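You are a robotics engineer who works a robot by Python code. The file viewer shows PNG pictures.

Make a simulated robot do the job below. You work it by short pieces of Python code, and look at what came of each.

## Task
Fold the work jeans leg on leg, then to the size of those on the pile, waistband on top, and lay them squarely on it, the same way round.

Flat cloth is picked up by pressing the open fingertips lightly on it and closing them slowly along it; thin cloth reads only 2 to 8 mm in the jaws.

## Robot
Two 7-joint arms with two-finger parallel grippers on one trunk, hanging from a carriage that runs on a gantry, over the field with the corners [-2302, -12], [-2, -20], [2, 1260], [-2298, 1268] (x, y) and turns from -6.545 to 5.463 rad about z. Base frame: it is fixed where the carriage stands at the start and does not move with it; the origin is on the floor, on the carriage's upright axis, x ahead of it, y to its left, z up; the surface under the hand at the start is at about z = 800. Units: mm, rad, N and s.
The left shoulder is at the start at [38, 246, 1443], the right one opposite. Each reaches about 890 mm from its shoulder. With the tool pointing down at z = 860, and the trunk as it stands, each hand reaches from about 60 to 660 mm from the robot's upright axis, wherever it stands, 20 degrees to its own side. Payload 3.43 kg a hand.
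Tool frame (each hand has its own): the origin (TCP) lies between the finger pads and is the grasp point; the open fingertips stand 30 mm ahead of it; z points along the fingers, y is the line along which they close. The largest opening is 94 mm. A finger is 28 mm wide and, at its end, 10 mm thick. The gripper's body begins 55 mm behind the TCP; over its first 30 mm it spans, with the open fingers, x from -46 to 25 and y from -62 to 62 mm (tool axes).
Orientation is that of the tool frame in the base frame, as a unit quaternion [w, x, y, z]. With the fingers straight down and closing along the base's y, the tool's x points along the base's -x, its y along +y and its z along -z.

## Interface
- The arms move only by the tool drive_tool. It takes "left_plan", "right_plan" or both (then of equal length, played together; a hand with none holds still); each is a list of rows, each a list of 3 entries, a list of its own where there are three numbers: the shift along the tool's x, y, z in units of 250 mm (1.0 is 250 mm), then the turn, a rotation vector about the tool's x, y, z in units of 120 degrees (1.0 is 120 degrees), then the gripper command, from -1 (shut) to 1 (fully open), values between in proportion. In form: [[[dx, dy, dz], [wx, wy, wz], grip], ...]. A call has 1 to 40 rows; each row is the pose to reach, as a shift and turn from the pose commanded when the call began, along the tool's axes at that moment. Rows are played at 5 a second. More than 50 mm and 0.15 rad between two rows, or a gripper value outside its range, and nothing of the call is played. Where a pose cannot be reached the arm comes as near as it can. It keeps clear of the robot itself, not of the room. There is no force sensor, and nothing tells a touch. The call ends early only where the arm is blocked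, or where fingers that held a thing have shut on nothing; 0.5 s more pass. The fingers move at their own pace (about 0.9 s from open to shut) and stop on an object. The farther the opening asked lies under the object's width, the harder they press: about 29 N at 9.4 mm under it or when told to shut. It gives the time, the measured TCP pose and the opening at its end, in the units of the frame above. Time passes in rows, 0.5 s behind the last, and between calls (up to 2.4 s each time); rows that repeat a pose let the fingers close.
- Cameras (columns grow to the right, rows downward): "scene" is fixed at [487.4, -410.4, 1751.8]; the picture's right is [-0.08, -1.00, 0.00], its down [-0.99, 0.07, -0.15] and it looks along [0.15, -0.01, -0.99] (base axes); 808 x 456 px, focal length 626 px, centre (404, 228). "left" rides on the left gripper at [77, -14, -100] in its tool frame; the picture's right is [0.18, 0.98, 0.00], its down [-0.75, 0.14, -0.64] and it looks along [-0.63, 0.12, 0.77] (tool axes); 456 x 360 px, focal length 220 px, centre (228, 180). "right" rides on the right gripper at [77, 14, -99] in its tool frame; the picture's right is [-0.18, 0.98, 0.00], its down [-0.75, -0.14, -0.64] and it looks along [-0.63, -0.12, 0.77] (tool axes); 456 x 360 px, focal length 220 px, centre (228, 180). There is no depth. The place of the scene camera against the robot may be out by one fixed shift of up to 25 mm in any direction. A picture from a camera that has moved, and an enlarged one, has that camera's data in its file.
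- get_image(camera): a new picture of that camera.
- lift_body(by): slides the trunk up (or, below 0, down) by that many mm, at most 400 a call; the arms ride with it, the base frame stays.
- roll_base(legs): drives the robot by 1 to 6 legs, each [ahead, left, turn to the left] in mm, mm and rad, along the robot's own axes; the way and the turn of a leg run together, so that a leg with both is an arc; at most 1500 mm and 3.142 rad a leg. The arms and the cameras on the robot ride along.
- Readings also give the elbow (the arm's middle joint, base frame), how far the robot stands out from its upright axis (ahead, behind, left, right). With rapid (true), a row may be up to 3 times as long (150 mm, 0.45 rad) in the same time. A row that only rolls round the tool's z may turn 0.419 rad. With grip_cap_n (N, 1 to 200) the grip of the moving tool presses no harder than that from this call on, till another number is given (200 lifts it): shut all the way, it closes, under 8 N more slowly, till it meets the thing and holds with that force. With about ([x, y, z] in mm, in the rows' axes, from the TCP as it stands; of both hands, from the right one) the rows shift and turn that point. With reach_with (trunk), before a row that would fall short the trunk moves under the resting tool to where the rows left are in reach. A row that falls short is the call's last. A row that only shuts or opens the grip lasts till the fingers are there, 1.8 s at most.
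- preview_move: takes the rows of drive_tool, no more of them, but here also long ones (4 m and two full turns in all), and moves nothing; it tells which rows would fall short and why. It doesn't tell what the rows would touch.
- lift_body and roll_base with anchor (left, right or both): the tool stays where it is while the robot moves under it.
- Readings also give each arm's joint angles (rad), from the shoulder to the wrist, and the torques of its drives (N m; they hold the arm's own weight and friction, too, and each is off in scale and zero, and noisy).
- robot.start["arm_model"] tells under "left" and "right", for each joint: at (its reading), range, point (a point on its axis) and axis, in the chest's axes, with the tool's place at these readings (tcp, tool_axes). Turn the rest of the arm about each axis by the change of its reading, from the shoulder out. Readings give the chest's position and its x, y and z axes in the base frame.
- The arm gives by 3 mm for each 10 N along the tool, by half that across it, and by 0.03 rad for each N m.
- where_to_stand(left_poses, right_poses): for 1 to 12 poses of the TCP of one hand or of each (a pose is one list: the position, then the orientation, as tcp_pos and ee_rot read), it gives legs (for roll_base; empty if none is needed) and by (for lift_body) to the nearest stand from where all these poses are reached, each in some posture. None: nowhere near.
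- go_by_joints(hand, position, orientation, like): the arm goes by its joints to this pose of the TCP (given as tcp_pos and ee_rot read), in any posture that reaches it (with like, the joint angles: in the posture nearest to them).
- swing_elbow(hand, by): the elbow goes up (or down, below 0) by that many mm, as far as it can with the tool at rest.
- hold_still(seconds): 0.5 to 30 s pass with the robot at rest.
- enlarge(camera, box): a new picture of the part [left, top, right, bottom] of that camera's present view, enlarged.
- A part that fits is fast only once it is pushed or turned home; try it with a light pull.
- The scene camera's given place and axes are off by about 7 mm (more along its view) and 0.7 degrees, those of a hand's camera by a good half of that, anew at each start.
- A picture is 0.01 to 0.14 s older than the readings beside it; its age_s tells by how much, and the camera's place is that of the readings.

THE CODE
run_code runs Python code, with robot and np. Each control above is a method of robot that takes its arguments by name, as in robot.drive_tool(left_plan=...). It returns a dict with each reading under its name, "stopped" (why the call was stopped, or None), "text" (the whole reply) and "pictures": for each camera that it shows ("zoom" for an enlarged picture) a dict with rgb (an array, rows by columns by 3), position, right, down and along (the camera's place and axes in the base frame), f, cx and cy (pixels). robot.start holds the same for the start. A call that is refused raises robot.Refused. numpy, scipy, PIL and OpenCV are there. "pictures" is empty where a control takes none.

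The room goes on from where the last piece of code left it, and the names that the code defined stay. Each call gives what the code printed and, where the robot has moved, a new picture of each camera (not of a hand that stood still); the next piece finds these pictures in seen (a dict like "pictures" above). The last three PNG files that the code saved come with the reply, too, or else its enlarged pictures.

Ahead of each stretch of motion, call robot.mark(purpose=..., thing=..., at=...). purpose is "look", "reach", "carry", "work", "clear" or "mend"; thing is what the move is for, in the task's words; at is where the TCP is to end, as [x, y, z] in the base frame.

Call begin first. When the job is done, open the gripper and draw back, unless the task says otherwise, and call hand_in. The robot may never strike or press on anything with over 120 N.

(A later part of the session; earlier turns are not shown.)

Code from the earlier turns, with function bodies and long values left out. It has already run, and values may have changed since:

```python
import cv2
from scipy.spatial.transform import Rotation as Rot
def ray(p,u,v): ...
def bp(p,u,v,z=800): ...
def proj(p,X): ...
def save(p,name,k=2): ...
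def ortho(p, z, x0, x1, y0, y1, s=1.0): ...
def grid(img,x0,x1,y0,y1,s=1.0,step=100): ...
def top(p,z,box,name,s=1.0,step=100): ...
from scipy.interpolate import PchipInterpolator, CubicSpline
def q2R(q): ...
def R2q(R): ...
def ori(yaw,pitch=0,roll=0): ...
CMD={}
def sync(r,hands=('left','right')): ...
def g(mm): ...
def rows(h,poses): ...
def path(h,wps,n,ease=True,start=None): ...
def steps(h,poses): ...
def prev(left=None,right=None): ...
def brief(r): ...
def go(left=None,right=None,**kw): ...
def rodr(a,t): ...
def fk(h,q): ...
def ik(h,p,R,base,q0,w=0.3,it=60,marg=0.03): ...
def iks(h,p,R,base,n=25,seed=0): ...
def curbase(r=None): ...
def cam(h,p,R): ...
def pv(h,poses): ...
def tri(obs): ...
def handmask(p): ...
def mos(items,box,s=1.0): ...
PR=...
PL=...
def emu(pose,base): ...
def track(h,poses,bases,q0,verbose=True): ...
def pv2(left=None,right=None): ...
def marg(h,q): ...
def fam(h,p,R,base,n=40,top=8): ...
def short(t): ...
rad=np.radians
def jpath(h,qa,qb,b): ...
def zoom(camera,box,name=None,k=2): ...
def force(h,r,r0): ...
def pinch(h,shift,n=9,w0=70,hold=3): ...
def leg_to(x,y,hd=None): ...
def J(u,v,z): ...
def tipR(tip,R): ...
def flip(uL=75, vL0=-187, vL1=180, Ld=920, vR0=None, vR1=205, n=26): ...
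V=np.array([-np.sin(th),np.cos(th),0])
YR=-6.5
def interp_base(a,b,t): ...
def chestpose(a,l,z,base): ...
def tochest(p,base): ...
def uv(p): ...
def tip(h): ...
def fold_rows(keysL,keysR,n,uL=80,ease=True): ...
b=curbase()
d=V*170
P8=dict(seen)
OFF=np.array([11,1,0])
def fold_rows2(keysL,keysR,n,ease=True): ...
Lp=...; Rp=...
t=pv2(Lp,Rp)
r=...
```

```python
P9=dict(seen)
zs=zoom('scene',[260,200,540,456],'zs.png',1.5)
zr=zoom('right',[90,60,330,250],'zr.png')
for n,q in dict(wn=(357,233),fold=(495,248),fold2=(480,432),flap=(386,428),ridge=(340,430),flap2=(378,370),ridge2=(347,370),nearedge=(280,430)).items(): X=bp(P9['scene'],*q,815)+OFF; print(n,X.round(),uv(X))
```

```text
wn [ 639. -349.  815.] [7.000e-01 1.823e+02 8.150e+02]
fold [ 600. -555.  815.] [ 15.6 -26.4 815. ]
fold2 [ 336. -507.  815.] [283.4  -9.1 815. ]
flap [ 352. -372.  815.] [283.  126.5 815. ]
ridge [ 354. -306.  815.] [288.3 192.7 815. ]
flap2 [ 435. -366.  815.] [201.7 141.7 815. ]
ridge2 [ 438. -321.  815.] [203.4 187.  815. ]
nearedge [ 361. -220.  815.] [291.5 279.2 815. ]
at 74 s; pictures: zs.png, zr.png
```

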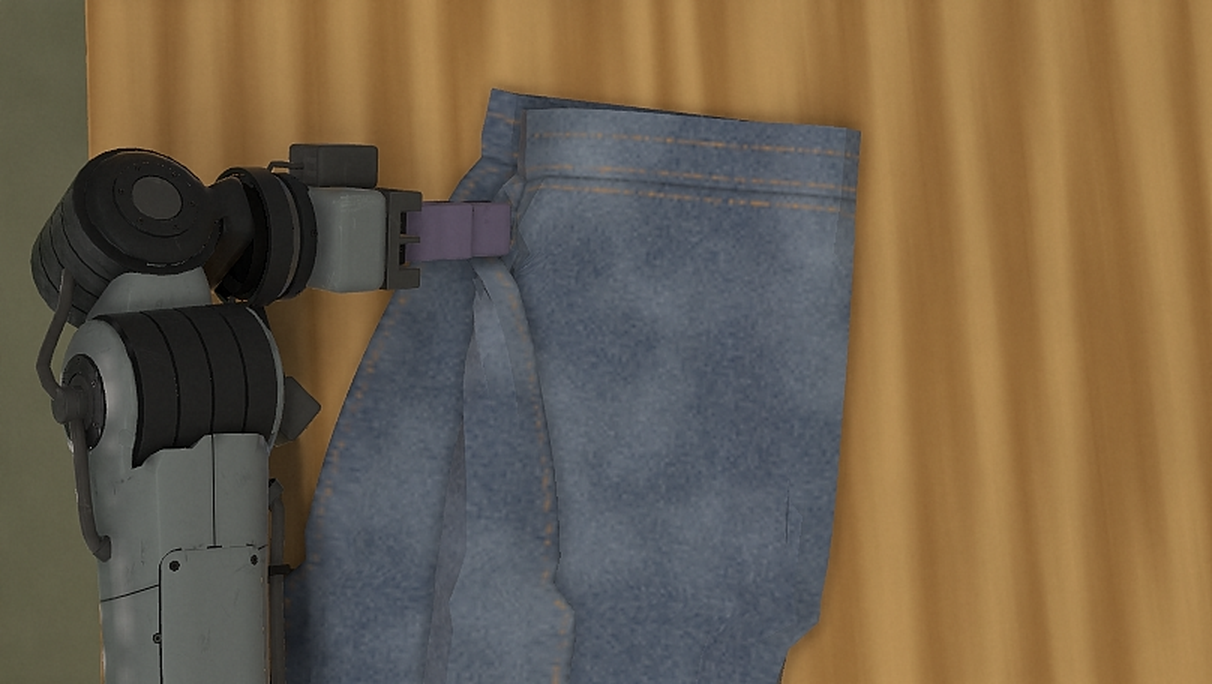

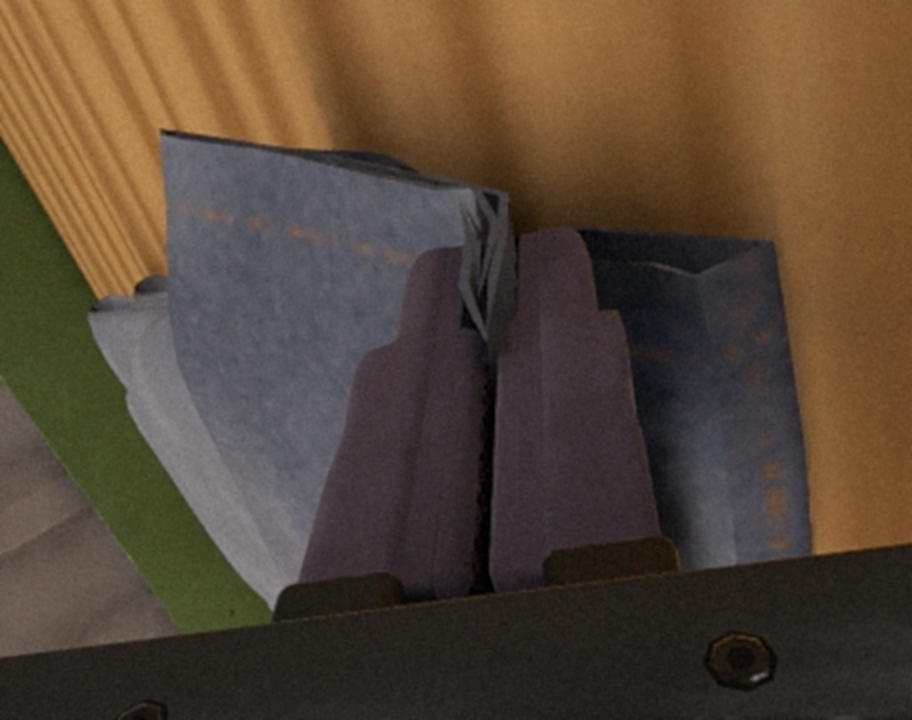

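```python
def release(h,w=40,n=4,back=35):
    p,R,_=CMD[h]; y=R.apply([0,1,0]); y=y*np.sign(y[2]); z=R.apply([0,0,1]); out=[]
    for i in range(1,n+1): out.append((p+y*(w/2-3)*max(0,i-1)/(n-1),R,g(w*min(1,i/(n-1)))))
    out.append((out[-1][0]-z*5,R,g(w)))
    out.append((out[-1][0]-z*back*0.4,R,g(w)))
    out.append((out[-1][0]-z*back*0.6,R,g(w)))
    return out
a=release('left'); b=release('right')
a+=path('left',[(np.array([500,-215,930.]),ori(-20,8,-30),g(45)),(np.array([400,-190,985.]),ori(-50,10,-10),g(50))],9,start=a[-1])
b+=path('right',[(np.array([-352,-110,940.]),ori(-25,5,-30),g(50)),(np.array([-345,-140,985.]),ori(-60,12,-12),g(60))],9,start=b[-1])
t=pv2(a,b); print(t,steps('left',a),steps('right',b))
if 'every row' in t:
    robot.mark(purpose="clear", thing="work jeans", at=a[-1][0].tolist())
    r=go(a,b)
```

```text
left hand would fall short: row 9, 10, 11, 12, 13, 14, 15, 16 (row 9: the arm would meet the robot's body; short by 32.0 mm and 0.087 rad; another posture of the arm reaches the last pose; with reach_with the robot looks for a place from which the rows are in reach) (np.float64(35.9), 0.137) (np.float64(21.0), 0.156)
at 74 s; pictures: scene
```

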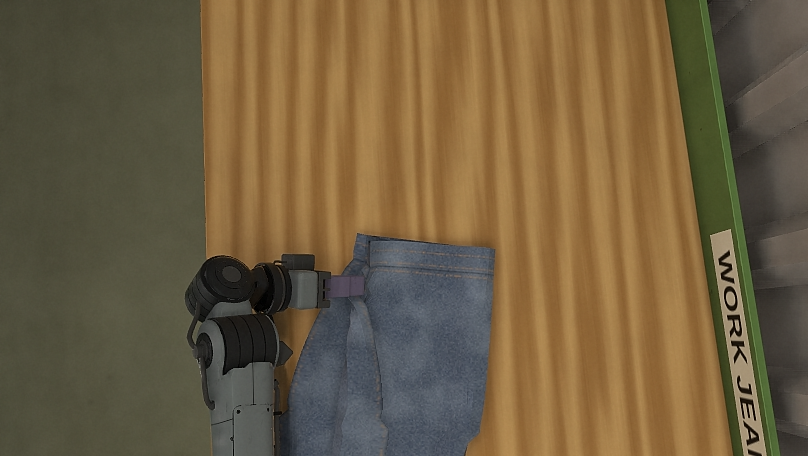

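```python
a=release('left',back=60); b=release('right',back=60)
t=pv2(a,b); print(t,steps('left',a),steps('right',b))
if 'every row' in t:
    robot.mark(purpose="clear", thing="work jeans", at=(a[-1][0]+[0,0,140]).tolist())
    r=go(a,b)
    r=robot.lift_body(by=140); sync(r); brief(r)
```

```text
every row is in reach (np.float64(36.0), 0.0) (np.float64(36.0), 0.0)
t 81.4 stopped None base [0.1, 165.8, -1.972] chest [-3.3, 165.4, 1265.0]
left [558.1, -284.0, 896.8] cmd [ 558.2 -285.4  897.5] dang 0.007 w 39.8 elbow [202.0, -206.0, 1021.0] 
   q [0.766, 0.176, 1.909, 1.894, 0.344, -1.789, -0.553] 
   tq [5.9, 10.43, -6.23, 5.34, -0.88, -0.12, -0.13]
right [-342.7, -119.1, 907.9] cmd [-342.7 -119.3  908.2] dang 0.003 w 39.8 elbow [-548.0, 293.0, 1126.0] 
   q [0.293, 1.196, -1.091, 2.382, 0.058, -0.923, -0.424] 
   tq [8.68, 8.41, 6.65, 7.68, 1.24, 0.33, -0.01]
EXTRA ["left joints allow a turn about the tool's z of: [3.316, 0.0]", "right joints allow a turn about the tool's z of: [4.189, -2.618]"]
t 83.6 stopped None base [0.1, 165.8, -1.972] chest [-3.2, 165.4, 1405.8]
left [558.6, -283.9, 1036.2] cmd [ 558.6 -283.9 1036.2] dang 0.0 w 39.8 elbow [203.0, -206.0, 1162.0] 
   q [0.766, 0.18, 1.915, 1.888, 0.34, -1.785, -0.555] 
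   tq [6.0, 9.19, -6.53, 5.52, -0.72, -0.34, -0.04]
right [-342.4, -118.7, 1047.1] cmd [-342.4 -118.7 1047.1] dang 0.0 w 39.8 elbow [-549.0, 291.0, 1268.0] 
   q [0.316, 1.199, -1.124, 2.379, 0.075, -0.922, -0.428] 
   tq [9.23, 9.27, 6.66, 8.04, 1.15, 0.25, 0.03]
at 84 s; pictures: scene, right, left
```

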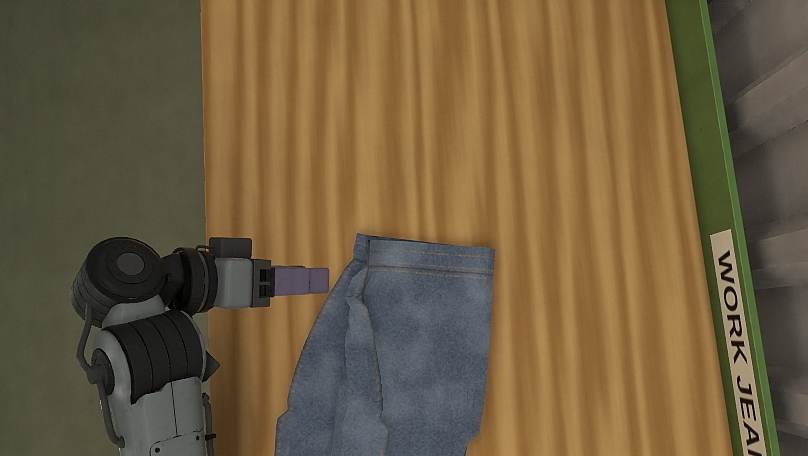

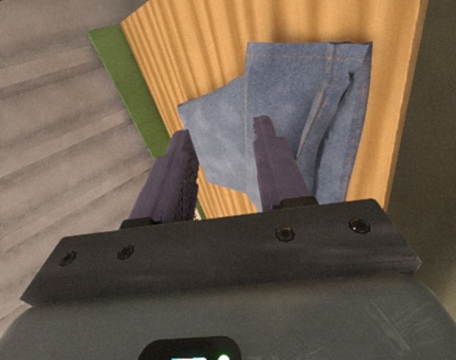

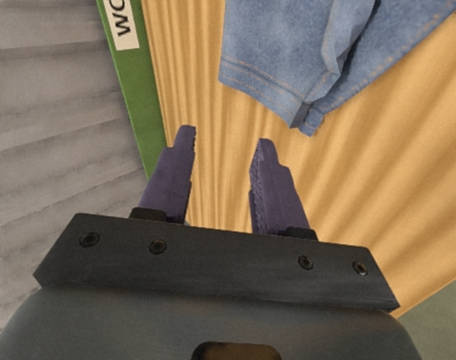

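```python
P10=dict(seen)
zs=zoom('scene',[260,200,540,456],'zs.png',1.5)
zr=zoom('right',[170,20,420,230],'zr.png')
zl=zoom('left',[210,0,456,170],'zl.png')
```

```text
at 84 s; pictures: zs.png, zr.png, zl.png
```

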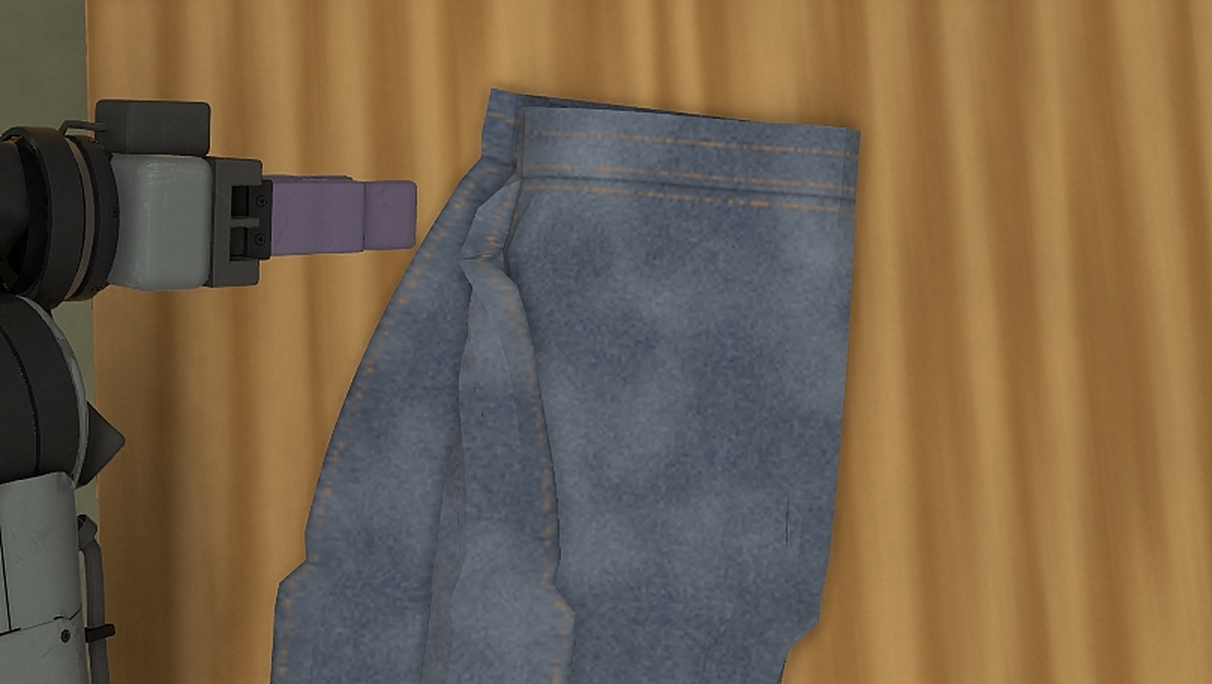

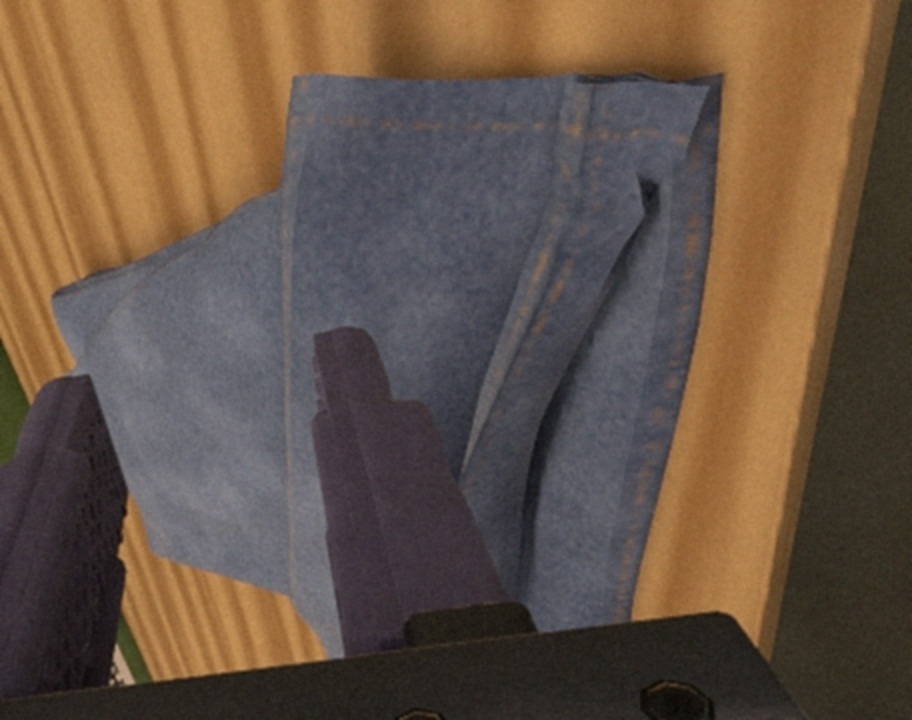

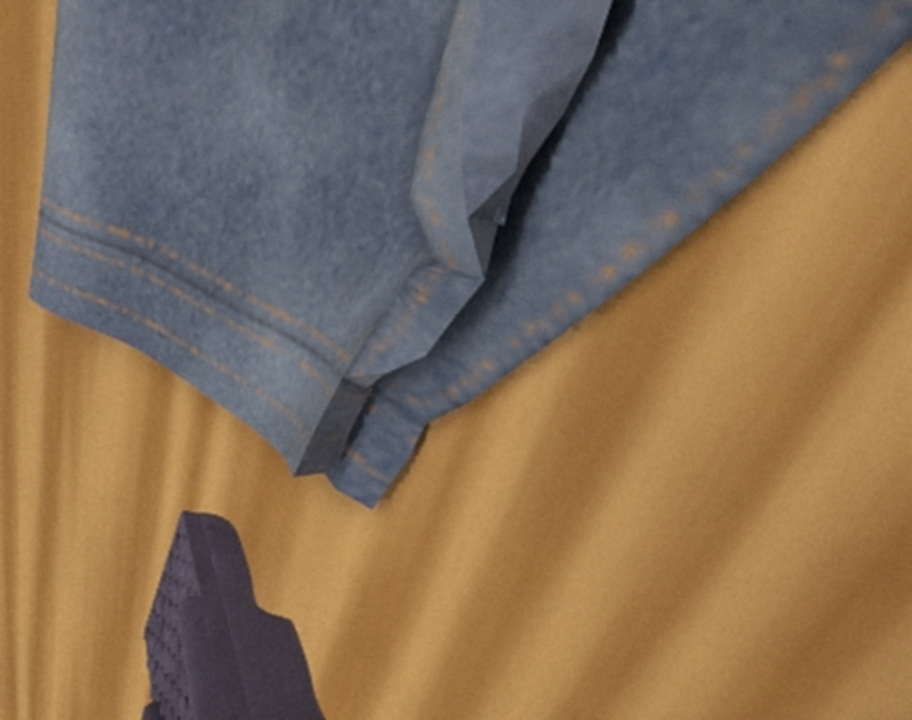

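```python
bS=(0,166,rad(-92),1405.8)
cb=curbase()
tl=(J(330,165,900),ori(YR,0,0),1); tr=(J(620,190,900),ori(YR,0,0),1)
print(tl[0],tr[0],tochest(tl[0],bS),tochest(tr[0],bS))
Lp=path('left',[emu(tl,bS)],14); Rp=path('right',[emu(tr,bS)],14)
print(pv2(Lp),pv2(right=Rp),sep='\n')
_=fam('left',tl[0],tl[1],bS); print(); _=fam('right',tr[0],tr[1],bS)
```

```text
[ 309.7998179  -328.70358327  900.        ] [  24.4940601  -271.03535489  900.        ] [483.59036549 326.87600229 900.        ] [435.91429439  39.7314529  900.        ]
every row is in reach
every row is in reach
[ 0.17  0.02  0.21  1.52 -0.12 -1.69  1.4 ] marg 0.31 elb [ 255.   29. 1077.]
[ 0.2  -0.    0.32  1.49 -0.51 -1.7   1.69] marg 0.31 elb [ 251.   21. 1080.]
[ 0.22  0.09 -0.03  1.45  0.79 -1.71  0.72] marg 0.3 elb [ 271.   13. 1083.]
[ 0.35 -0.01  0.51  1.3  -1.38 -1.75  2.38] marg 0.09 elb [ 251.  -25. 1097.]
[ 0.66  0.69 -0.8   1.28 -1.43 -0.65 -2.95] marg 0.03 elb [ 438.  -75. 1202.]
[ 0.97  0.8  -1.38  1.35 -1.22 -0.34 -2.77] marg 0.23 elb [ 459. -106. 1265.]
[ 1.09  0.81 -1.59  1.37 -1.14 -0.25 -2.7 ] marg 0.3 elb [ 459. -118. 1287.]
[ 1.49  0.7  -2.27  1.45 -0.81  0.02 -2.44] marg 0.29 elb [ 434. -162. 1362.]
[ 1.53 -0.32  2.36  1.45  0.77  0.04 -1.25] marg 0.08 elb [ 149. -207. 1369.]
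[ 1.6   0.61 -2.5   1.47 -0.66  0.1  -2.32] marg 0.06 elb [ 413. -178. 1388.]
[ 1.61 -0.23  2.54  1.48  0.62  0.11 -1.37] marg 0.03 elb [ 174. -215. 1393.]

[ 0.25 -0.17 -0.7   1.35  0.41 -1.66 -1.19] marg 0.23 elb [-174.   26. 1092.]
[ 0.25 -0.18 -0.5   1.35 -0.44 -1.66 -0.52] marg 0.22 elb [-174.   25. 1092.]
[ 0.27 -0.18 -0.73  1.33  0.59 -1.66 -1.34] marg 0.22 elb [-170.   22. 1094.]
[ 0.3  -0.2  -0.77  1.27  0.85 -1.65 -1.55] marg 0.2 elb [-162.   15. 1099.]
[ 0.33 -0.22 -0.39  1.22 -1.06 -1.65  0.01] marg 0.18 elb [-167.   -3. 1105.]
[ 0.43 -0.22 -0.41  1.1  -1.37 -1.59  0.34] marg 0.09 elb [-168.  -30. 1119.]
[ 0.36 -0.33 -0.73  1.09  1.39 -1.58 -2.09] marg 0.07 elb [-123.   -2. 1120.]
[ 0.99  0.01 -1.47  1.1  -1.36 -0.55  1.08] marg 0.1 elb [-229. -152. 1223.]
[ 1.1   0.   -1.66  1.14 -1.28 -0.39  1.18] marg 0.18 elb [-228. -167. 1249.]
[ 1.26 -0.04 -1.94  1.19 -1.13 -0.16  1.34] marg 0.34 elb [-216. -185. 1292.]
at 84 s; pictures: scene
```

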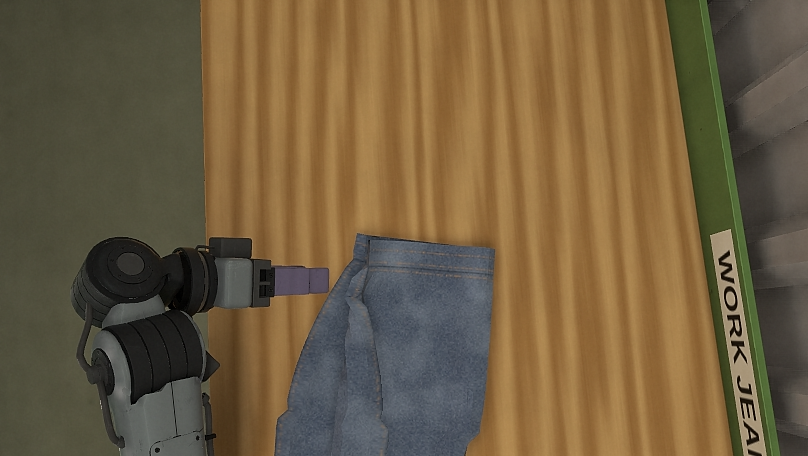

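```python
for by,hd in [(166,-92),(230,-92),(230,-85),(200,-85),(200,-80)]:
    bS=(0,by,rad(hd),1405.8)
    Lp=path('left',[emu((J(310,160,930),ori(YR),1),bS)],10)+[emu((J(310,v,z),ori(YR),1),bS) for v,z in [(160,880),(160,838),(220,838),(280,838),(340,838),(350,880)]]
    Rp=path('right',[emu((J(620,195,930),ori(YR),1),bS)],10)+[emu((J(620,v,z),ori(YR),1),bS) for v,z in [(195,880),(195,838),(245,838),(295,838),(345,838),(350,880)]]
    print(by,hd,pv2(Lp,Rp))
```

```text
166 -92 every row is in reach
230 -92 every row is in reach
230 -85 every row is in reach
200 -85 every row is in reach
200 -80 every row is in reach
at 84 s; pictures: scene
```

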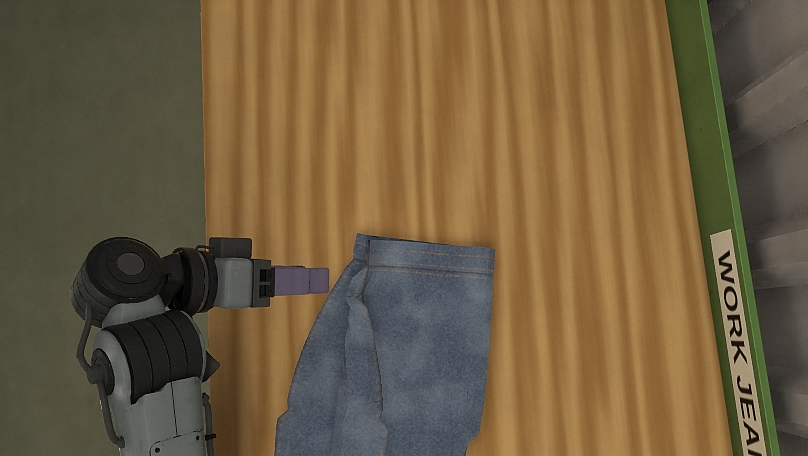

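```python
robot.mark(purpose="mend", thing="work jeans (turned-back outer edge)", at=J(310,160,930).tolist())
r=robot.roll_base(legs=[[0,0,rad(-90)-curbase()[2]]]); sync(r); brief(r)
PA={'right':robot.get_image(camera='right')['pictures']['right']}
Lp=path('left',[(J(310,160,935),ori(YR),1)],14); Rp=path('right',[(J(620,195,935),ori(YR),1)],14)
t=pv2(Lp,Rp); print(t,steps('left',Lp),steps('right',Rp))
if 'every row' in t: r=go(Lp,Rp)
save(PA['right'],'a.png',2)
```

```text
t 85.1 stopped None base [-1.0, 171.0, -1.572] chest [-2.8, 165.4, 1405.8]
left [689.9, -28.8, 1036.9] cmd [ 689.9  -28.8 1036.9] dang 0.0 w 39.8 elbow [332.0, -96.0, 1162.0] 
   q [0.766, 0.18, 1.915, 1.888, 0.34, -1.789, -0.555] 
   tq [6.09, 9.06, -6.99, 5.02, -0.72, -0.08, 0.02]
right [-204.1, -228.7, 1047.3] cmd [-204.1 -228.7 1047.3] dang 0.0 w 39.8 elbow [-555.0, 68.0, 1268.0] 
   q [0.318, 1.199, -1.124, 2.381, 0.073, -0.923, -0.428] 
   tq [8.75, 9.16, 6.24, 7.58, 1.18, 0.38, 0.05]
every row is in reach (np.float64(43.9), 0.082) (np.float64(23.4), 0.084)
t 89.2 stopped None base [-1.0, 171.0, -1.572] chest [-3.2, 165.3, 1405.2]
left [327.9, -336.0, 935.5] cmd [ 329.1 -335.9  935. ] dang 0.005 w 91.6 elbow [302.0, -8.0, 1097.0] 
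   q [0.312, 0.194, -0.175, 1.424, 1.047, -1.841, 0.534] 
   tq [13.13, 2.89, 2.63, 7.18, -0.04, 0.25, -0.03]
right [24.3, -266.6, 935.0] cmd [  25.1 -266.1  935. ] dang 0.005 w 92.0 elbow [-239.0, -187.0, 1274.0] 
   q [1.183, 0.056, -1.688, 1.293, -1.328, -0.337, 1.328] 
   tq [20.55, -2.02, 8.55, 3.94, 0.15, -0.08, 0.0]
EXTRA ["left joints allow a turn about the tool's z of: [0.698, -2.618]", "right joints allow a turn about the tool's z of: [1.745, -4.887]"]
at 89 s; pictures: scene, right, left, a.png
```

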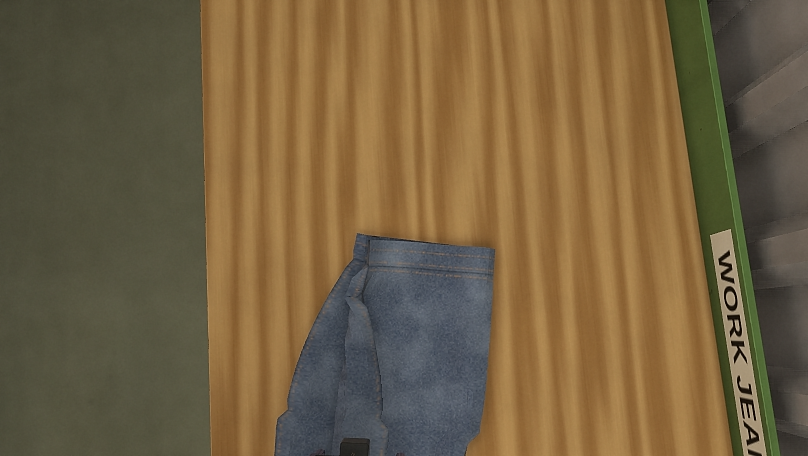

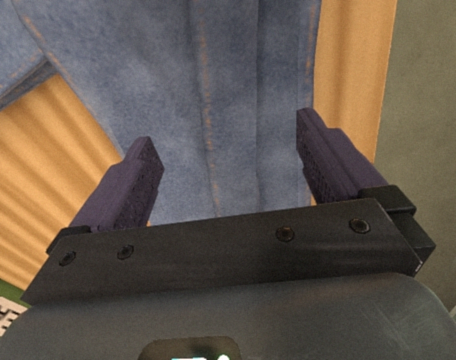

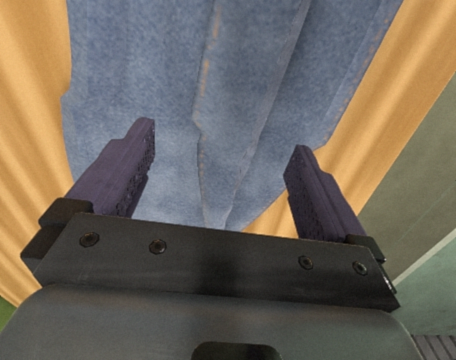

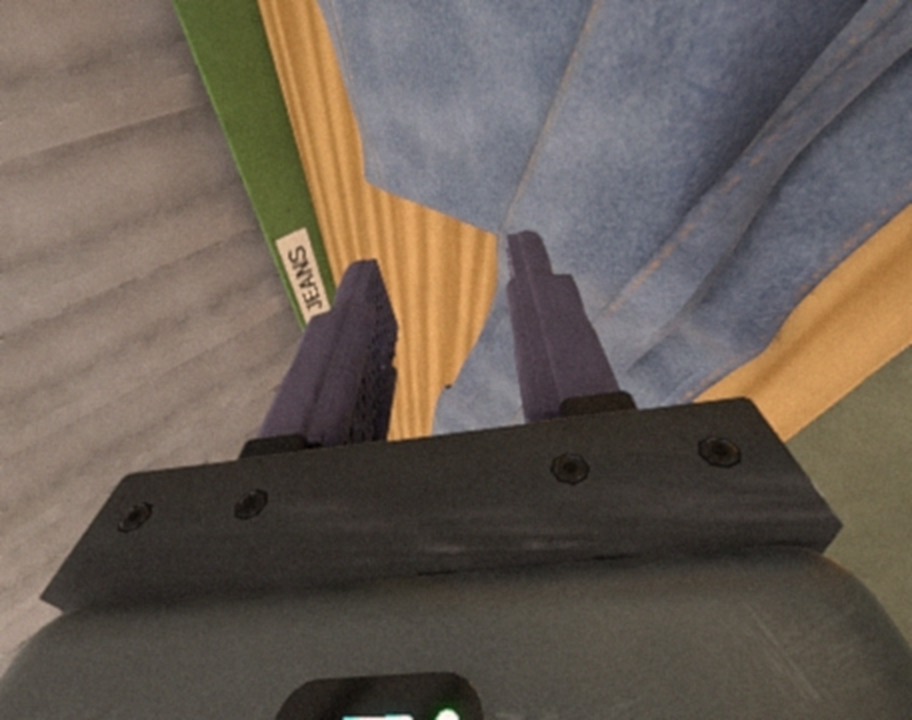

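```python
P11=dict(seen); R11=P11['right']; L11=P11['left']
print('notch',tri([(L11,192,117),(P10['scene'],387,430)]), 'crotch',tri([(L11,61,97),(P10['scene'],467,446)]))
for n,q in dict(e1=(203,60),e2=(207,130),e3=(212,190),f1=(258,60),f2=(257,130),o1=(315,60)).items(): X=bp(R11,*q,816); print('R',n,X.round(),uv(X))
for n,q in dict(e1=(213,0),e2=(200,65),e3=(192,117),f1=(305,20),f2=(280,85),o1=(385,35)).items(): X=bp(L11,*q,816); print('L',n,X.round(),uv(X))
mos([(P10['scene'],812,None),(P10['right'],820,PR),(R11,812,PR),(L11,812,PL)],(-450,700,-620,-80),1.3).save('m.png')
zr=zoom('right',[130,0,330,158],'zr.png')
```

```text
notch (array([ 341.7, -372.8,  832.4]), [[-2.4, -0.8], [-1.7, -0.4]]) crotch (array([ 319.2, -480.3,  851.8]), [[-8.3, -5.3], [-3.3, -3.3]])
R e1 [ -15. -278.  816.] [658.6 178.3 816. ]
R e2 [  50. -299.  816.] [591.7 165.2 816. ]
R e3 [ 135. -324.  816.] [504.4 150.2 816. ]
R f1 [  -1. -232.  816.] [649.7 226.4 816. ]
R f2 [  66. -247.  816.] [581.9 218.7 816. ]
R o1 [  14. -183.  816.] [640.5 276.1 816. ]
L e1 [ 253. -353.  816.] [383.5 134.5 816. ]
L e2 [ 300. -364.  816.] [336.2 129.1 816. ]
L e3 [ 350. -373.  816.] [285.2 125.7 816. ]
L f1 [ 261. -278.  816.] [384.4 209.5 816. ]
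L f2 [ 312. -288.  816.] [332.6 206.2 816. ]
L o1 [ 266. -208.  816.] [386.8 279.7 816. ]
at 89 s; pictures: m.png, zr.png
```

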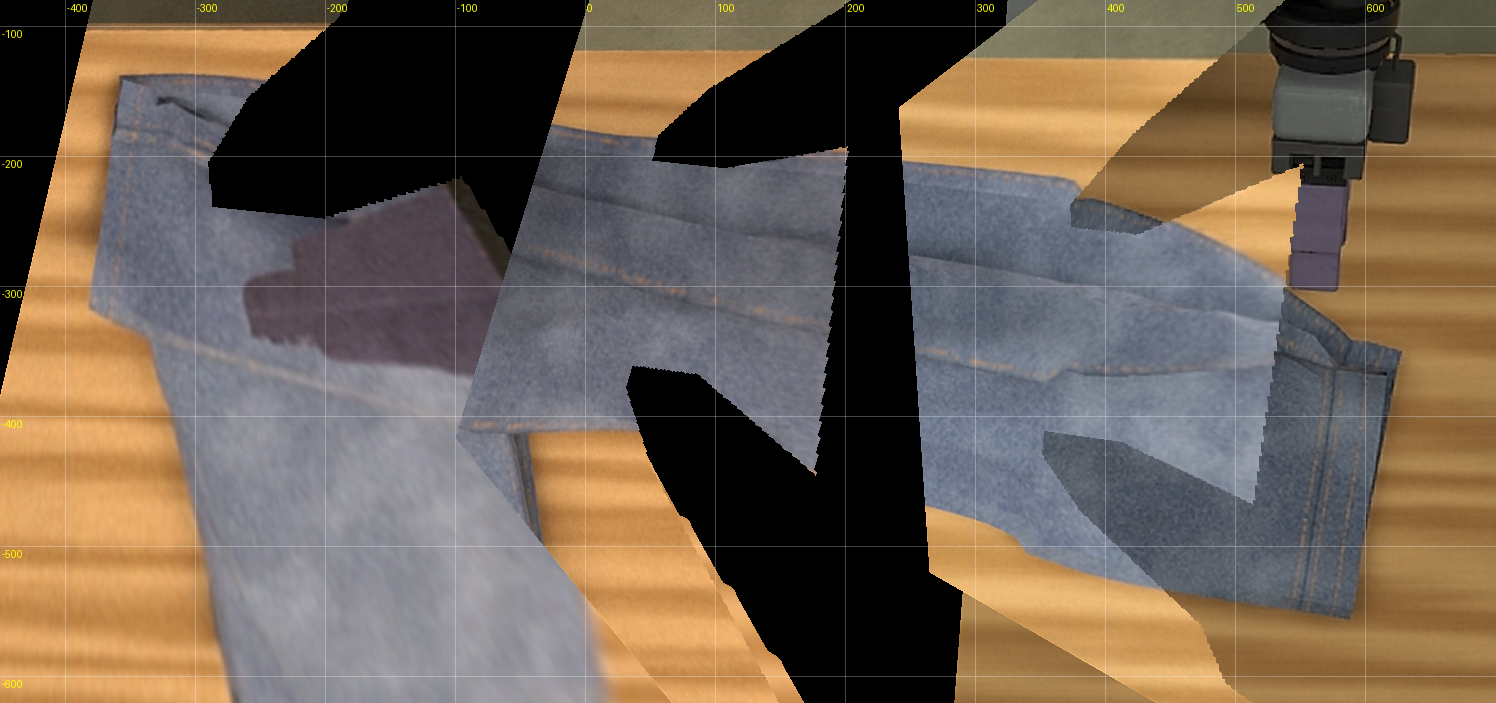

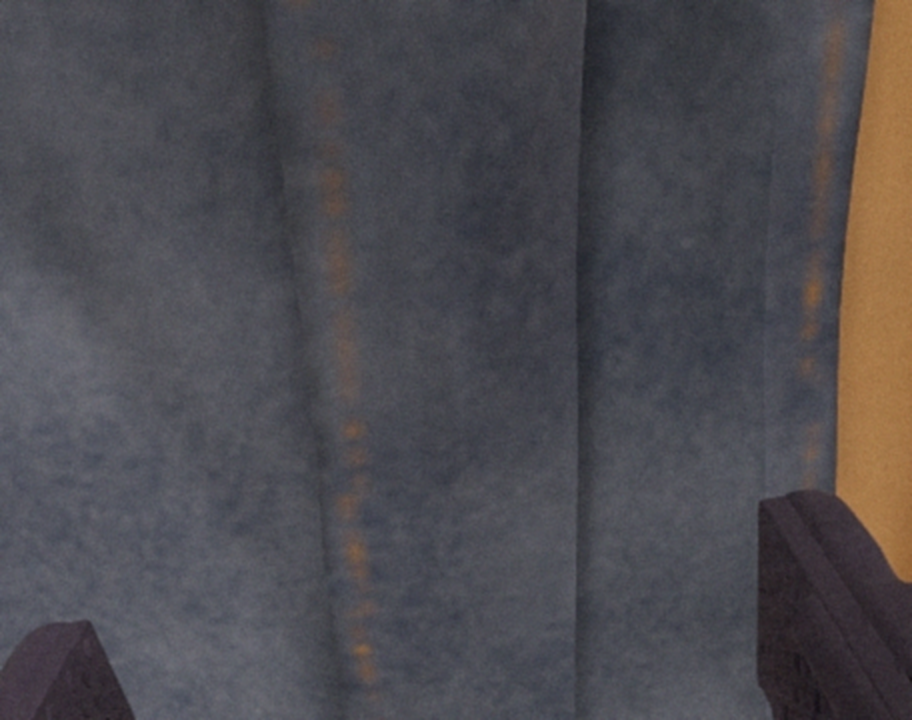

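```python
def rear(pt,R,w=94,side=-1): return np.array(pt,float)-R.apply([0,side*w/2,30])
RS=ori(YR,0,12)
def stroke(h,u,v0,v1,z=809,n=11,nd=7):
    a=path(h,[(rear(J(u,v0-3,z+35),RS),RS,1),(rear(J(u,v0,z),RS),RS,1)],nd)
    b=[(rear(J(u,v0+(v1-v0)*(i+1)/n,z),RS),RS,1) for i in range(n)]
    c=[(rear(J(u,v1+6,z+12),RS),RS,1),(rear(J(u,v1+6,z+42),RS),RS,1),(rear(J(u,v1,z+72),RS),RS,1),(rear(J(u,v1-8,z+90),RS),RS,1)]
    return a,b,c
La,Lb,Lc=stroke('left',305,112,292); Ra,Rb,Rc=stroke('right',595,148,292)
t=pv2(La+Lb+Lc,Ra+Rb+Rc); print(t,steps('left',La+Lb+Lc),steps('right',Ra+Rb+Rc))
if 'every row' in t:
    robot.mark(purpose="mend", thing="work jeans (stroke the turned-back edge out)", at=Lb[-1][0].tolist())
    r=go(La+Lb[:5],Ra+Rb[:5])
```

```text
every row is in reach (np.float64(30.6), 0.059) (np.float64(30.6), 0.059)
t 92.1 stopped None base [-1.0, 171.0, -1.572] chest [-3.1, 165.2, 1406.8]
left [341.7, -263.4, 849.0] cmd [ 342.4 -263.4  848.1] dang 0.002 w 91.6 elbow [292.0, 23.0, 1086.0] 
   q [0.211, 0.159, -0.127, 1.276, 1.016, -1.777, 0.508] 
   tq [11.33, 3.41, 2.05, 6.67, 0.0, -0.12, -0.06]
right [56.4, -211.0, 848.1] cmd [  56.5 -211.1  848.1] dang 0.006 w 91.8 elbow [-185.0, -157.0, 1229.0] 
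   q [1.03, -0.105, -1.777, 0.96, -1.218, -0.166, 1.171] 
   tq [19.63, -4.87, 6.39, 3.37, -0.1, 0.23, -0.03]
EXTRA ["left joints allow a turn about the tool's z of: [5.411, -2.793]", "right joints allow a turn about the tool's z of: [2.443, -4.712]"]
at 92 s; pictures: scene, right, left
```

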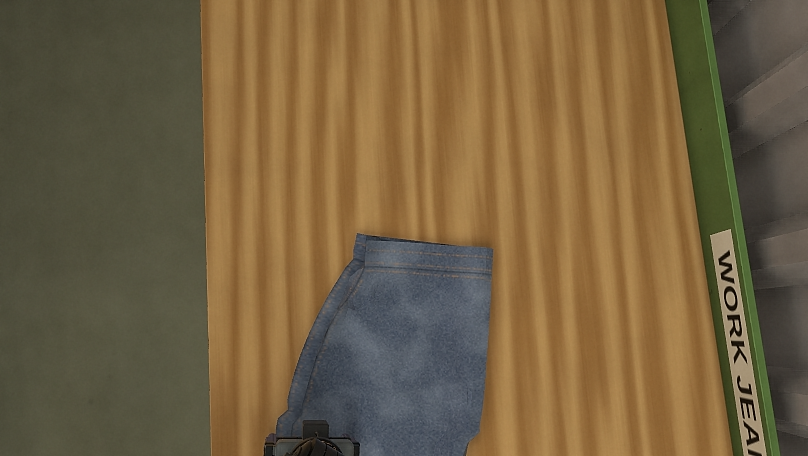

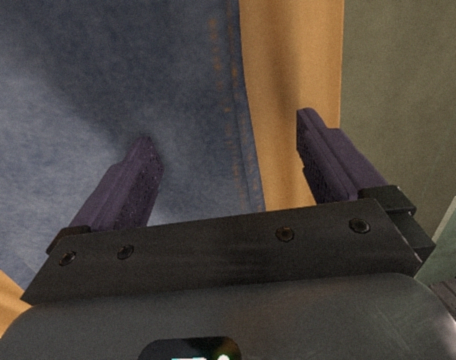

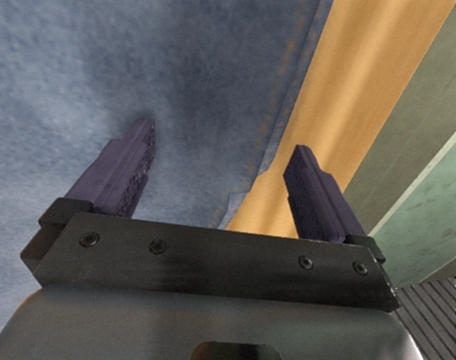

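```python
P12=dict(seen); save(P12['scene'],'s.png',1.5)
YH=-96.5
def tp(u,v,z,roll,gr,pitch=0,yaw=None):
    R=ori(YH if yaw is None else yaw,pitch,roll); return (tipR(J(u,v,z),R),R,gr)
cb=curbase()
def hemseq():
    a=[(J(610,240,900),ori(-10,0,12),1),(J(760,230,960),ori(-45,5,20),1),(J(960,210,950),ori(-80,5,35),g(70)),tp(1050,200,860,45,g(70)),tp(1035,197,835,45,g(70)),tp(985,197,835,45,g(70)),tp(1005,197,812,45,-1)]
    b=[tp(960,197,900,35,-1),tp(860,195,975,18,-1),tp(750,194,990,3,-1),tp(620,192,950,-15,-1),tp(530,192,880,-27,-1),tp(490,192,828,-32,-1)]
    return a,b
a,b=hemseq()
up=(J(310,240,960),ori(YR,0,5),1)
for bx,by,hd,cz in [(0,171,-90,1406),(0,100,-75,1406),(0,60,-75,1406),(0,100,-65,1406),(0,120,-60,1406),(0,60,-65,1406)]:
    bb=(bx,by,rad(hd),cz)
    print(bx,by,hd,short(pv2([up]*15,a[:2]+[emu(p,bb) for p in a[2:]+b])))
```

```text
Traceback (most recent call last):
  File "code56", line 15, in <module>
    print(bx,by,hd,short(pv2([up]*15,a[:2]+[emu(p,bb) for p in a[2:]+b])))
                         ~~~^^^^^^^^^^^^^^^^^^^^^^^^^^^^^^^^^^^^^^^^^^^^
  File "code14", line 18, in pv2
    return robot.preview_move(**kw)['text']
           ~~~~~~~~~~~~~~~~~~^^^^^^
Refused: give rows for one hand, or as many for the one as for the other
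at 92 s; pictures: s.png
```

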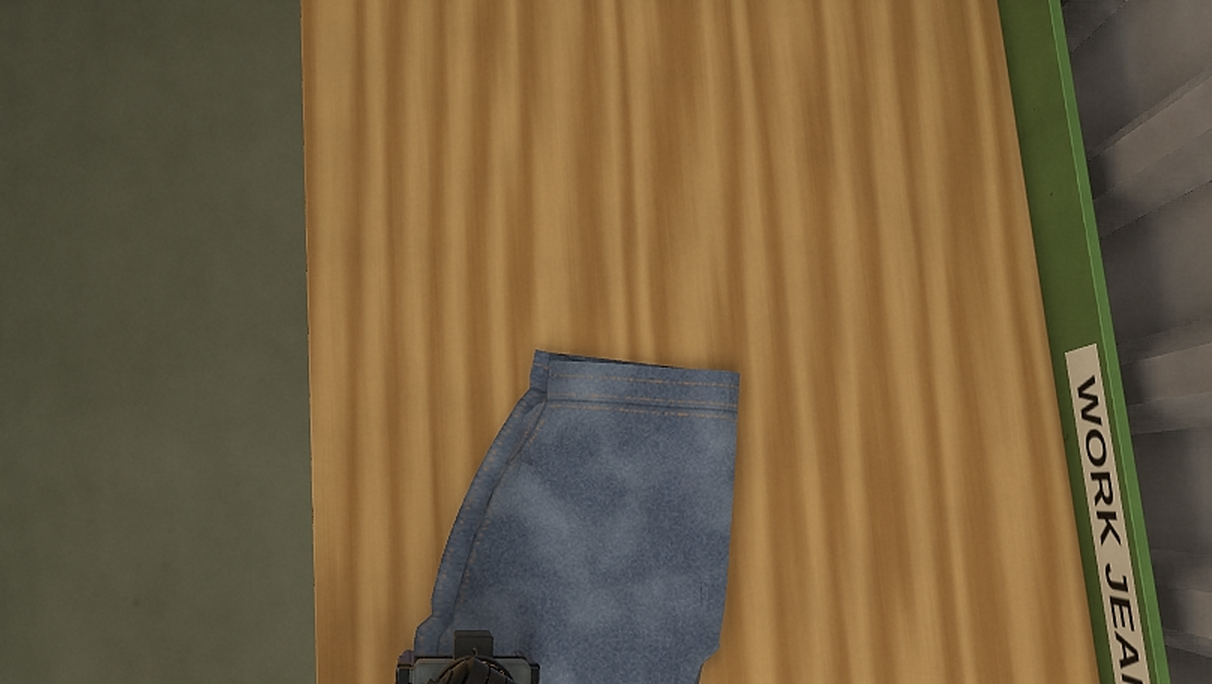

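```python
for bx,by,hd,cz in [(0,171,-90,1406),(0,100,-75,1406),(0,60,-75,1406),(0,100,-65,1406),(0,120,-60,1406),(0,60,-65,1406),(0,171,-60,1406)]:
    bb=(bx,by,rad(hd),cz); Rr=a[:2]+[emu(p,bb) for p in a[2:]+b]
    print(bx,by,hd,pv2([up]*len(Rr),Rr))
```

```text
0 171 -90 right hand would fall short: row 11, 12, 13 (row 11: joint 5, 7 at its end (1 is at the shoulder); short by 109.0 mm and 0.262 rad; no clear posture reaches the last pose from here; with reach_with the robot looks for a place from which the rows are in reach)
0 100 -75 right hand would fall short: row 10, 11, 12, 13 (row 10: joint 5, 7 at its end (1 is at the shoulder); short by 47.0 mm and 0.122 rad; no clear posture reaches the last pose from here; it does with the tool turned by [-0.192, -0.489, 0.0] rad about the base axes; with reach_with the robot looks for a place from which the rows are in reach)
0 60 -75 right hand would fall short: row 10, 11, 12, 13 (row 10: joint 7 at its end (1 is at the shoulder); short by 60.0 mm and 0.157 rad; no clear posture reaches the last pose from here; it does with the tool turned by [0.157, -0.454, -0.192] rad about the base axes; with reach_with the robot looks for a place from which the rows are in reach)
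0 100 -65 right hand would fall short: row 10, 11, 12, 13 (row 10: joint 4, 7 at its end (1 is at the shoulder); short by 50.0 mm and 0.122 rad; the last pose is in reach with the trunk moved by -150.0 mm; with reach_with the robot looks for a place from which the rows are in reach)
0 120 -60 right hand would fall short: row 10, 11, 12, 13 (row 10: joint 7 at its end (1 is at the shoulder); short by 43.0 mm and 0.122 rad; another posture of the arm reaches the last pose; with reach_with the robot looks for a place from which the rows are in reach)
0 60 -65 right hand would fall short: row 10, 11, 12, 13 (row 10: joint 4 at its end (1 is at the shoulder); short by 120.0 mm and 0.297 rad; the last pose is in reach with the trunk moved by -150.0 mm; with reach_with the robot looks for a place from which the rows are in reach)
0 171 -60 right hand would fall short: row 10, 11, 12, 13 (row 10: joint 7 at its end (1 is at the shoulder); short by 29.0 mm and 0.07 rad; another posture of the arm reaches the last pose; with reach_with the robot looks for a place from which the rows are in reach)
at 93 s; pictures: scene
```

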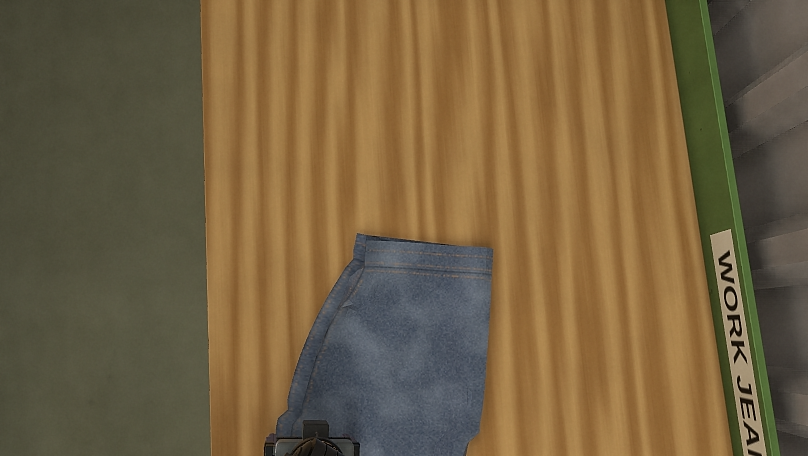

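```python
YH=83.5
def tp(u,v,z,lean,gr,pitch=0,yaw=None):
    """lean>0: fingers point to +x"""
    R=ori(YH if yaw is None else yaw,pitch,-lean); return (tipR(J(u,v,z),R),R,gr)
def hemseq(le=-32,pt=0):
    a=[(J(610,240,900),ori(0,0,8),1),(J(760,230,960),ori(35,5,-5),1),(J(960,210,950),ori(68,5,-30),g(70)),tp(1050,200,860,45,g(70)),tp(1035,197,835,45,g(70)),tp(985,197,835,45,g(70)),tp(1005,197,812,45,-1)]
    b=[tp(960,197,900,35,-1),tp(860,195,975,18,-1,pt/2),tp(750,194,990,3,-1,pt),tp(620,192,950,le*.5,-1,pt),tp(530,192,880,le*.85,-1,pt),tp(490,192,828,le,-1,pt)]
    return a,b
for le,pt in [(-30,0),(-15,0),(-20,-15)]:
  a,b=hemseq(le,pt)
  for bx,by,hd,cz in [(0,60,-75,1406),(0,120,-60,1406),(0,60,-60,1406),(0,60,-65,1330),(0,100,-50,1406)]:
    bb=(bx,by,rad(hd),cz); Rr=a[:2]+[emu(p,bb) for p in a[2:]+b]
    print(le,pt,bx,by,hd,cz,short(pv2([up]*len(Rr),Rr)))
```

```text
-30 0 0 60 -75 1406 right : row 13 (row 13: joint 2, 5 at its end 
-30 0 0 120 -60 1406 right : row 13 (row 13: joint 2, 3 at its end 
-30 0 0 60 -60 1406 right : row 9, 10, 11, 12 (row 9: joint 4 at its end 
-30 0 0 60 -65 1330 right : row 9, 10, 11, 12, 13 (row 9: joint 4 at its end 
-30 0 0 100 -50 1406 right : row 10, 11, 12, 13 (row 10: joint 4 at its end 
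-15 0 0 60 -75 1406 OK
-15 0 0 120 -60 1406 OK
-15 0 0 60 -60 1406 right : row 9, 10, 11, 12 (row 9: joint 4 at its end 
-15 0 0 60 -65 1330 right : row 9, 10, 11, 12, 13 (row 9: joint 4 at its end 
-15 0 0 100 -50 1406 right : row 10, 11, 12, 13 (row 10: joint 4 at its end 
-20 -15 0 60 -75 1406 right : row 10, 11, 13 (row 10: joint 4 at its end 
-20 -15 0 120 -60 1406 right : row 10, 11 (row 10: joint 4 at its end 
-20 -15 0 60 -60 1406 right : row 9, 10, 11, 12, 13 (row 9: joint 4 at its end 
-20 -15 0 60 -65 1330 right : row 9, 10, 11, 12, 13 (row 9: joint 4 at its end 
-20 -15 0 100 -50 1406 right : row 10, 11, 12, 13 (row 10: joint 4 at its end
at 93 s; pictures: scene
```

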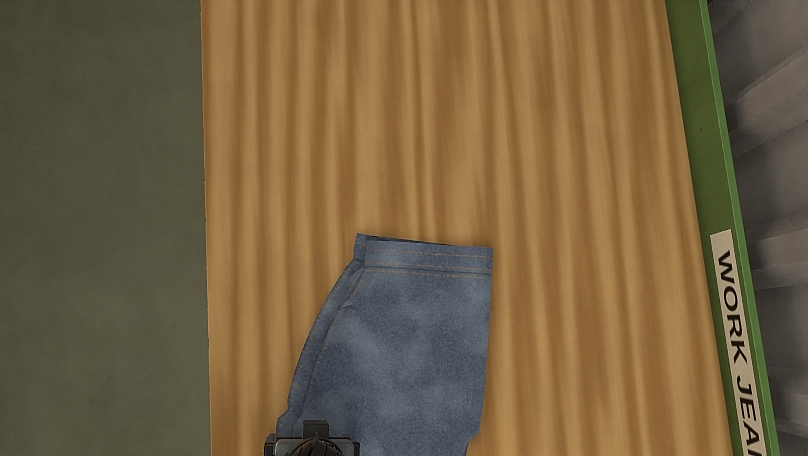

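```python
b2=(-15,185,rad(-57),1406)
a,b=hemseq(-20)
p1=[tp(960,197,900,35,-1),tp(860,197,975,18,-1,yaw=68)]
p3=[emu(p,b2) for p in [tp(610,192,975,5,-1,yaw=98),tp(530,192,885,-15,-1,yaw=86),tp(490,192,828,-20,-1)]]
Rr=a+p1+p3; print(pv2([up]*len(Rr),Rr))
Rp=path('right',[(J(603,255,900),ori(-2,0,10),1),(J(760,235,965),ori(35,5,-5),1),(J(960,210,960),ori(68,3,-28),g(75)),tp(1062,198,862,45,g(70))],24)
Lp=path('left',[(J(305,240,900),ori(YR,0,10),1),(J(300,240,965),ori(YR,0,3),1)],7); Lp+=[Lp[-1]]*17
t=pv2(Lp,Rp); print(t,steps('right',Rp))
if 'every row' in t:
    robot.mark(purpose="reach", thing="work jeans (both hems)", at=Rp[-1][0].tolist())
    r=go(Lp,Rp)
```

```text
every row is in reach
every row is in reach (np.float64(33.3), 0.108)
t 98.0 stopped None base [-0.9, 171.0, -1.572] chest [-3.1, 165.3, 1405.5]
left [347.3, -257.5, 965.1] cmd [ 348.1 -257.6  965. ] dang 0.004 w 91.6 elbow [343.0, 67.0, 1085.0] 
   q [0.079, 0.312, -0.117, 1.78, 0.829, -2.014, 0.759] 
   tq [8.93, 4.86, 3.49, 6.46, -0.12, 0.01, -0.06]
right [-435.6, -210.5, 883.0] cmd [-434.8 -210.6  883.2] dang 0.004 w 70.9 elbow [-552.0, -3.0, 1320.0] 
   q [1.086, 1.178, -2.059, 1.274, -0.325, 0.806, -1.152] 
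   tq [12.69, 7.38, 6.01, 0.36, 0.54, 0.79, 0.01]
EXTRA ["left joints allow a turn about the tool's z of: [0.524, -2.269]", "right joints allow a turn about the tool's z of: [4.887, -2.094]"]
at 98 s; pictures: scene, right, left
```

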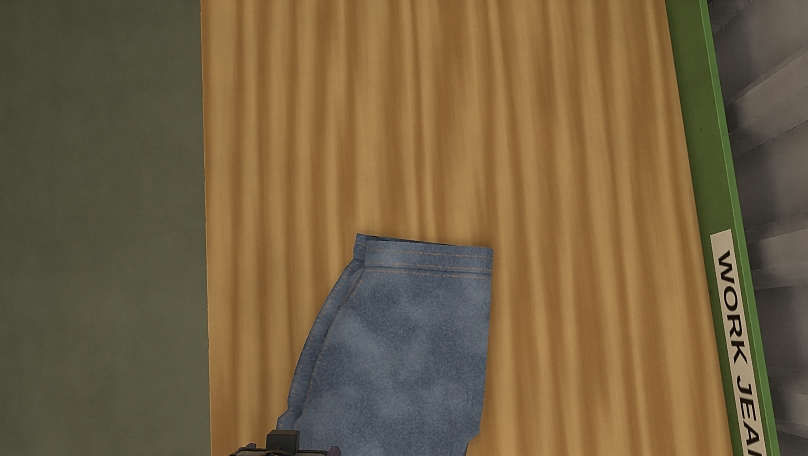

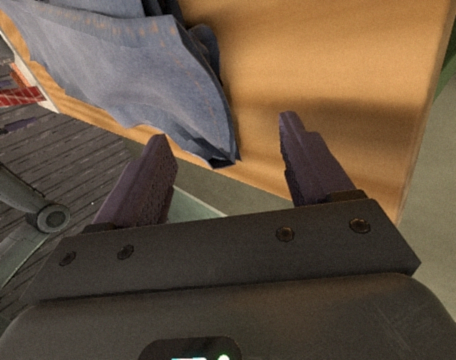

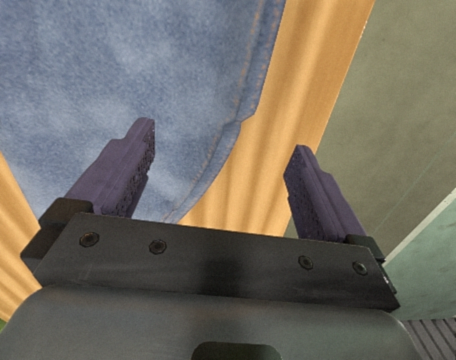

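```python
P13=dict(seen); R13=P13['right']
zr=zoom('right',[80,0,310,182],'zr.png')
# a level view from the same camera place, looking along +x
def reproj(p,yaw,pit,f=600,w=900,h=600):
    al=Rot.from_euler('z',yaw,degrees=True).apply([np.cos(rad(pit)),0,-np.sin(rad(pit))]); ri=np.cross(al,[0,0,1]); ri/=np.linalg.norm(ri); dn=np.cross(al,ri)
    uu,vv=np.meshgrid(np.arange(w)+.5,np.arange(h)+.5); D=al+ri*((uu-w/2)/f)[...,None]+dn*((vv-h/2)/f)[...,None]
    a=D@p['along']; u=p['cx']+p['f']*(D@p['right'])/a; v=p['cy']+p['f']*(D@p['down'])/a; u[a<=0]=-99
    return dict(rgb=cv2.remap(np.ascontiguousarray(p['rgb']),(u-.5).astype(np.float32),(v-.5).astype(np.float32),cv2.INTER_CUBIC),position=p['position'],along=al,right=ri,down=dn,f=f,cx=w/2,cy=h/2)
V13=reproj(zr,20,40,f=900); save(V13,'a.png',1.2); print(R13['position'])
print('inner corner',tri([(R13,171,14),(P10['right'],250.3,41.5)]))
print('outer corner',tri([(R13,240,160),(P10['right'],372,41.5)]))
```

```text
[-523.6 -278.5  942.5]
inner corner (array([-382.8, -289.7,  846.9]), [[7.5, 4.1], [-2.7, 2.4]])
outer corner (array([-352.1, -148.4,  801.4]), [[2.9, 1.5], [-3.0, 3.5]])
at 98 s; pictures: zr.png, a.png
```

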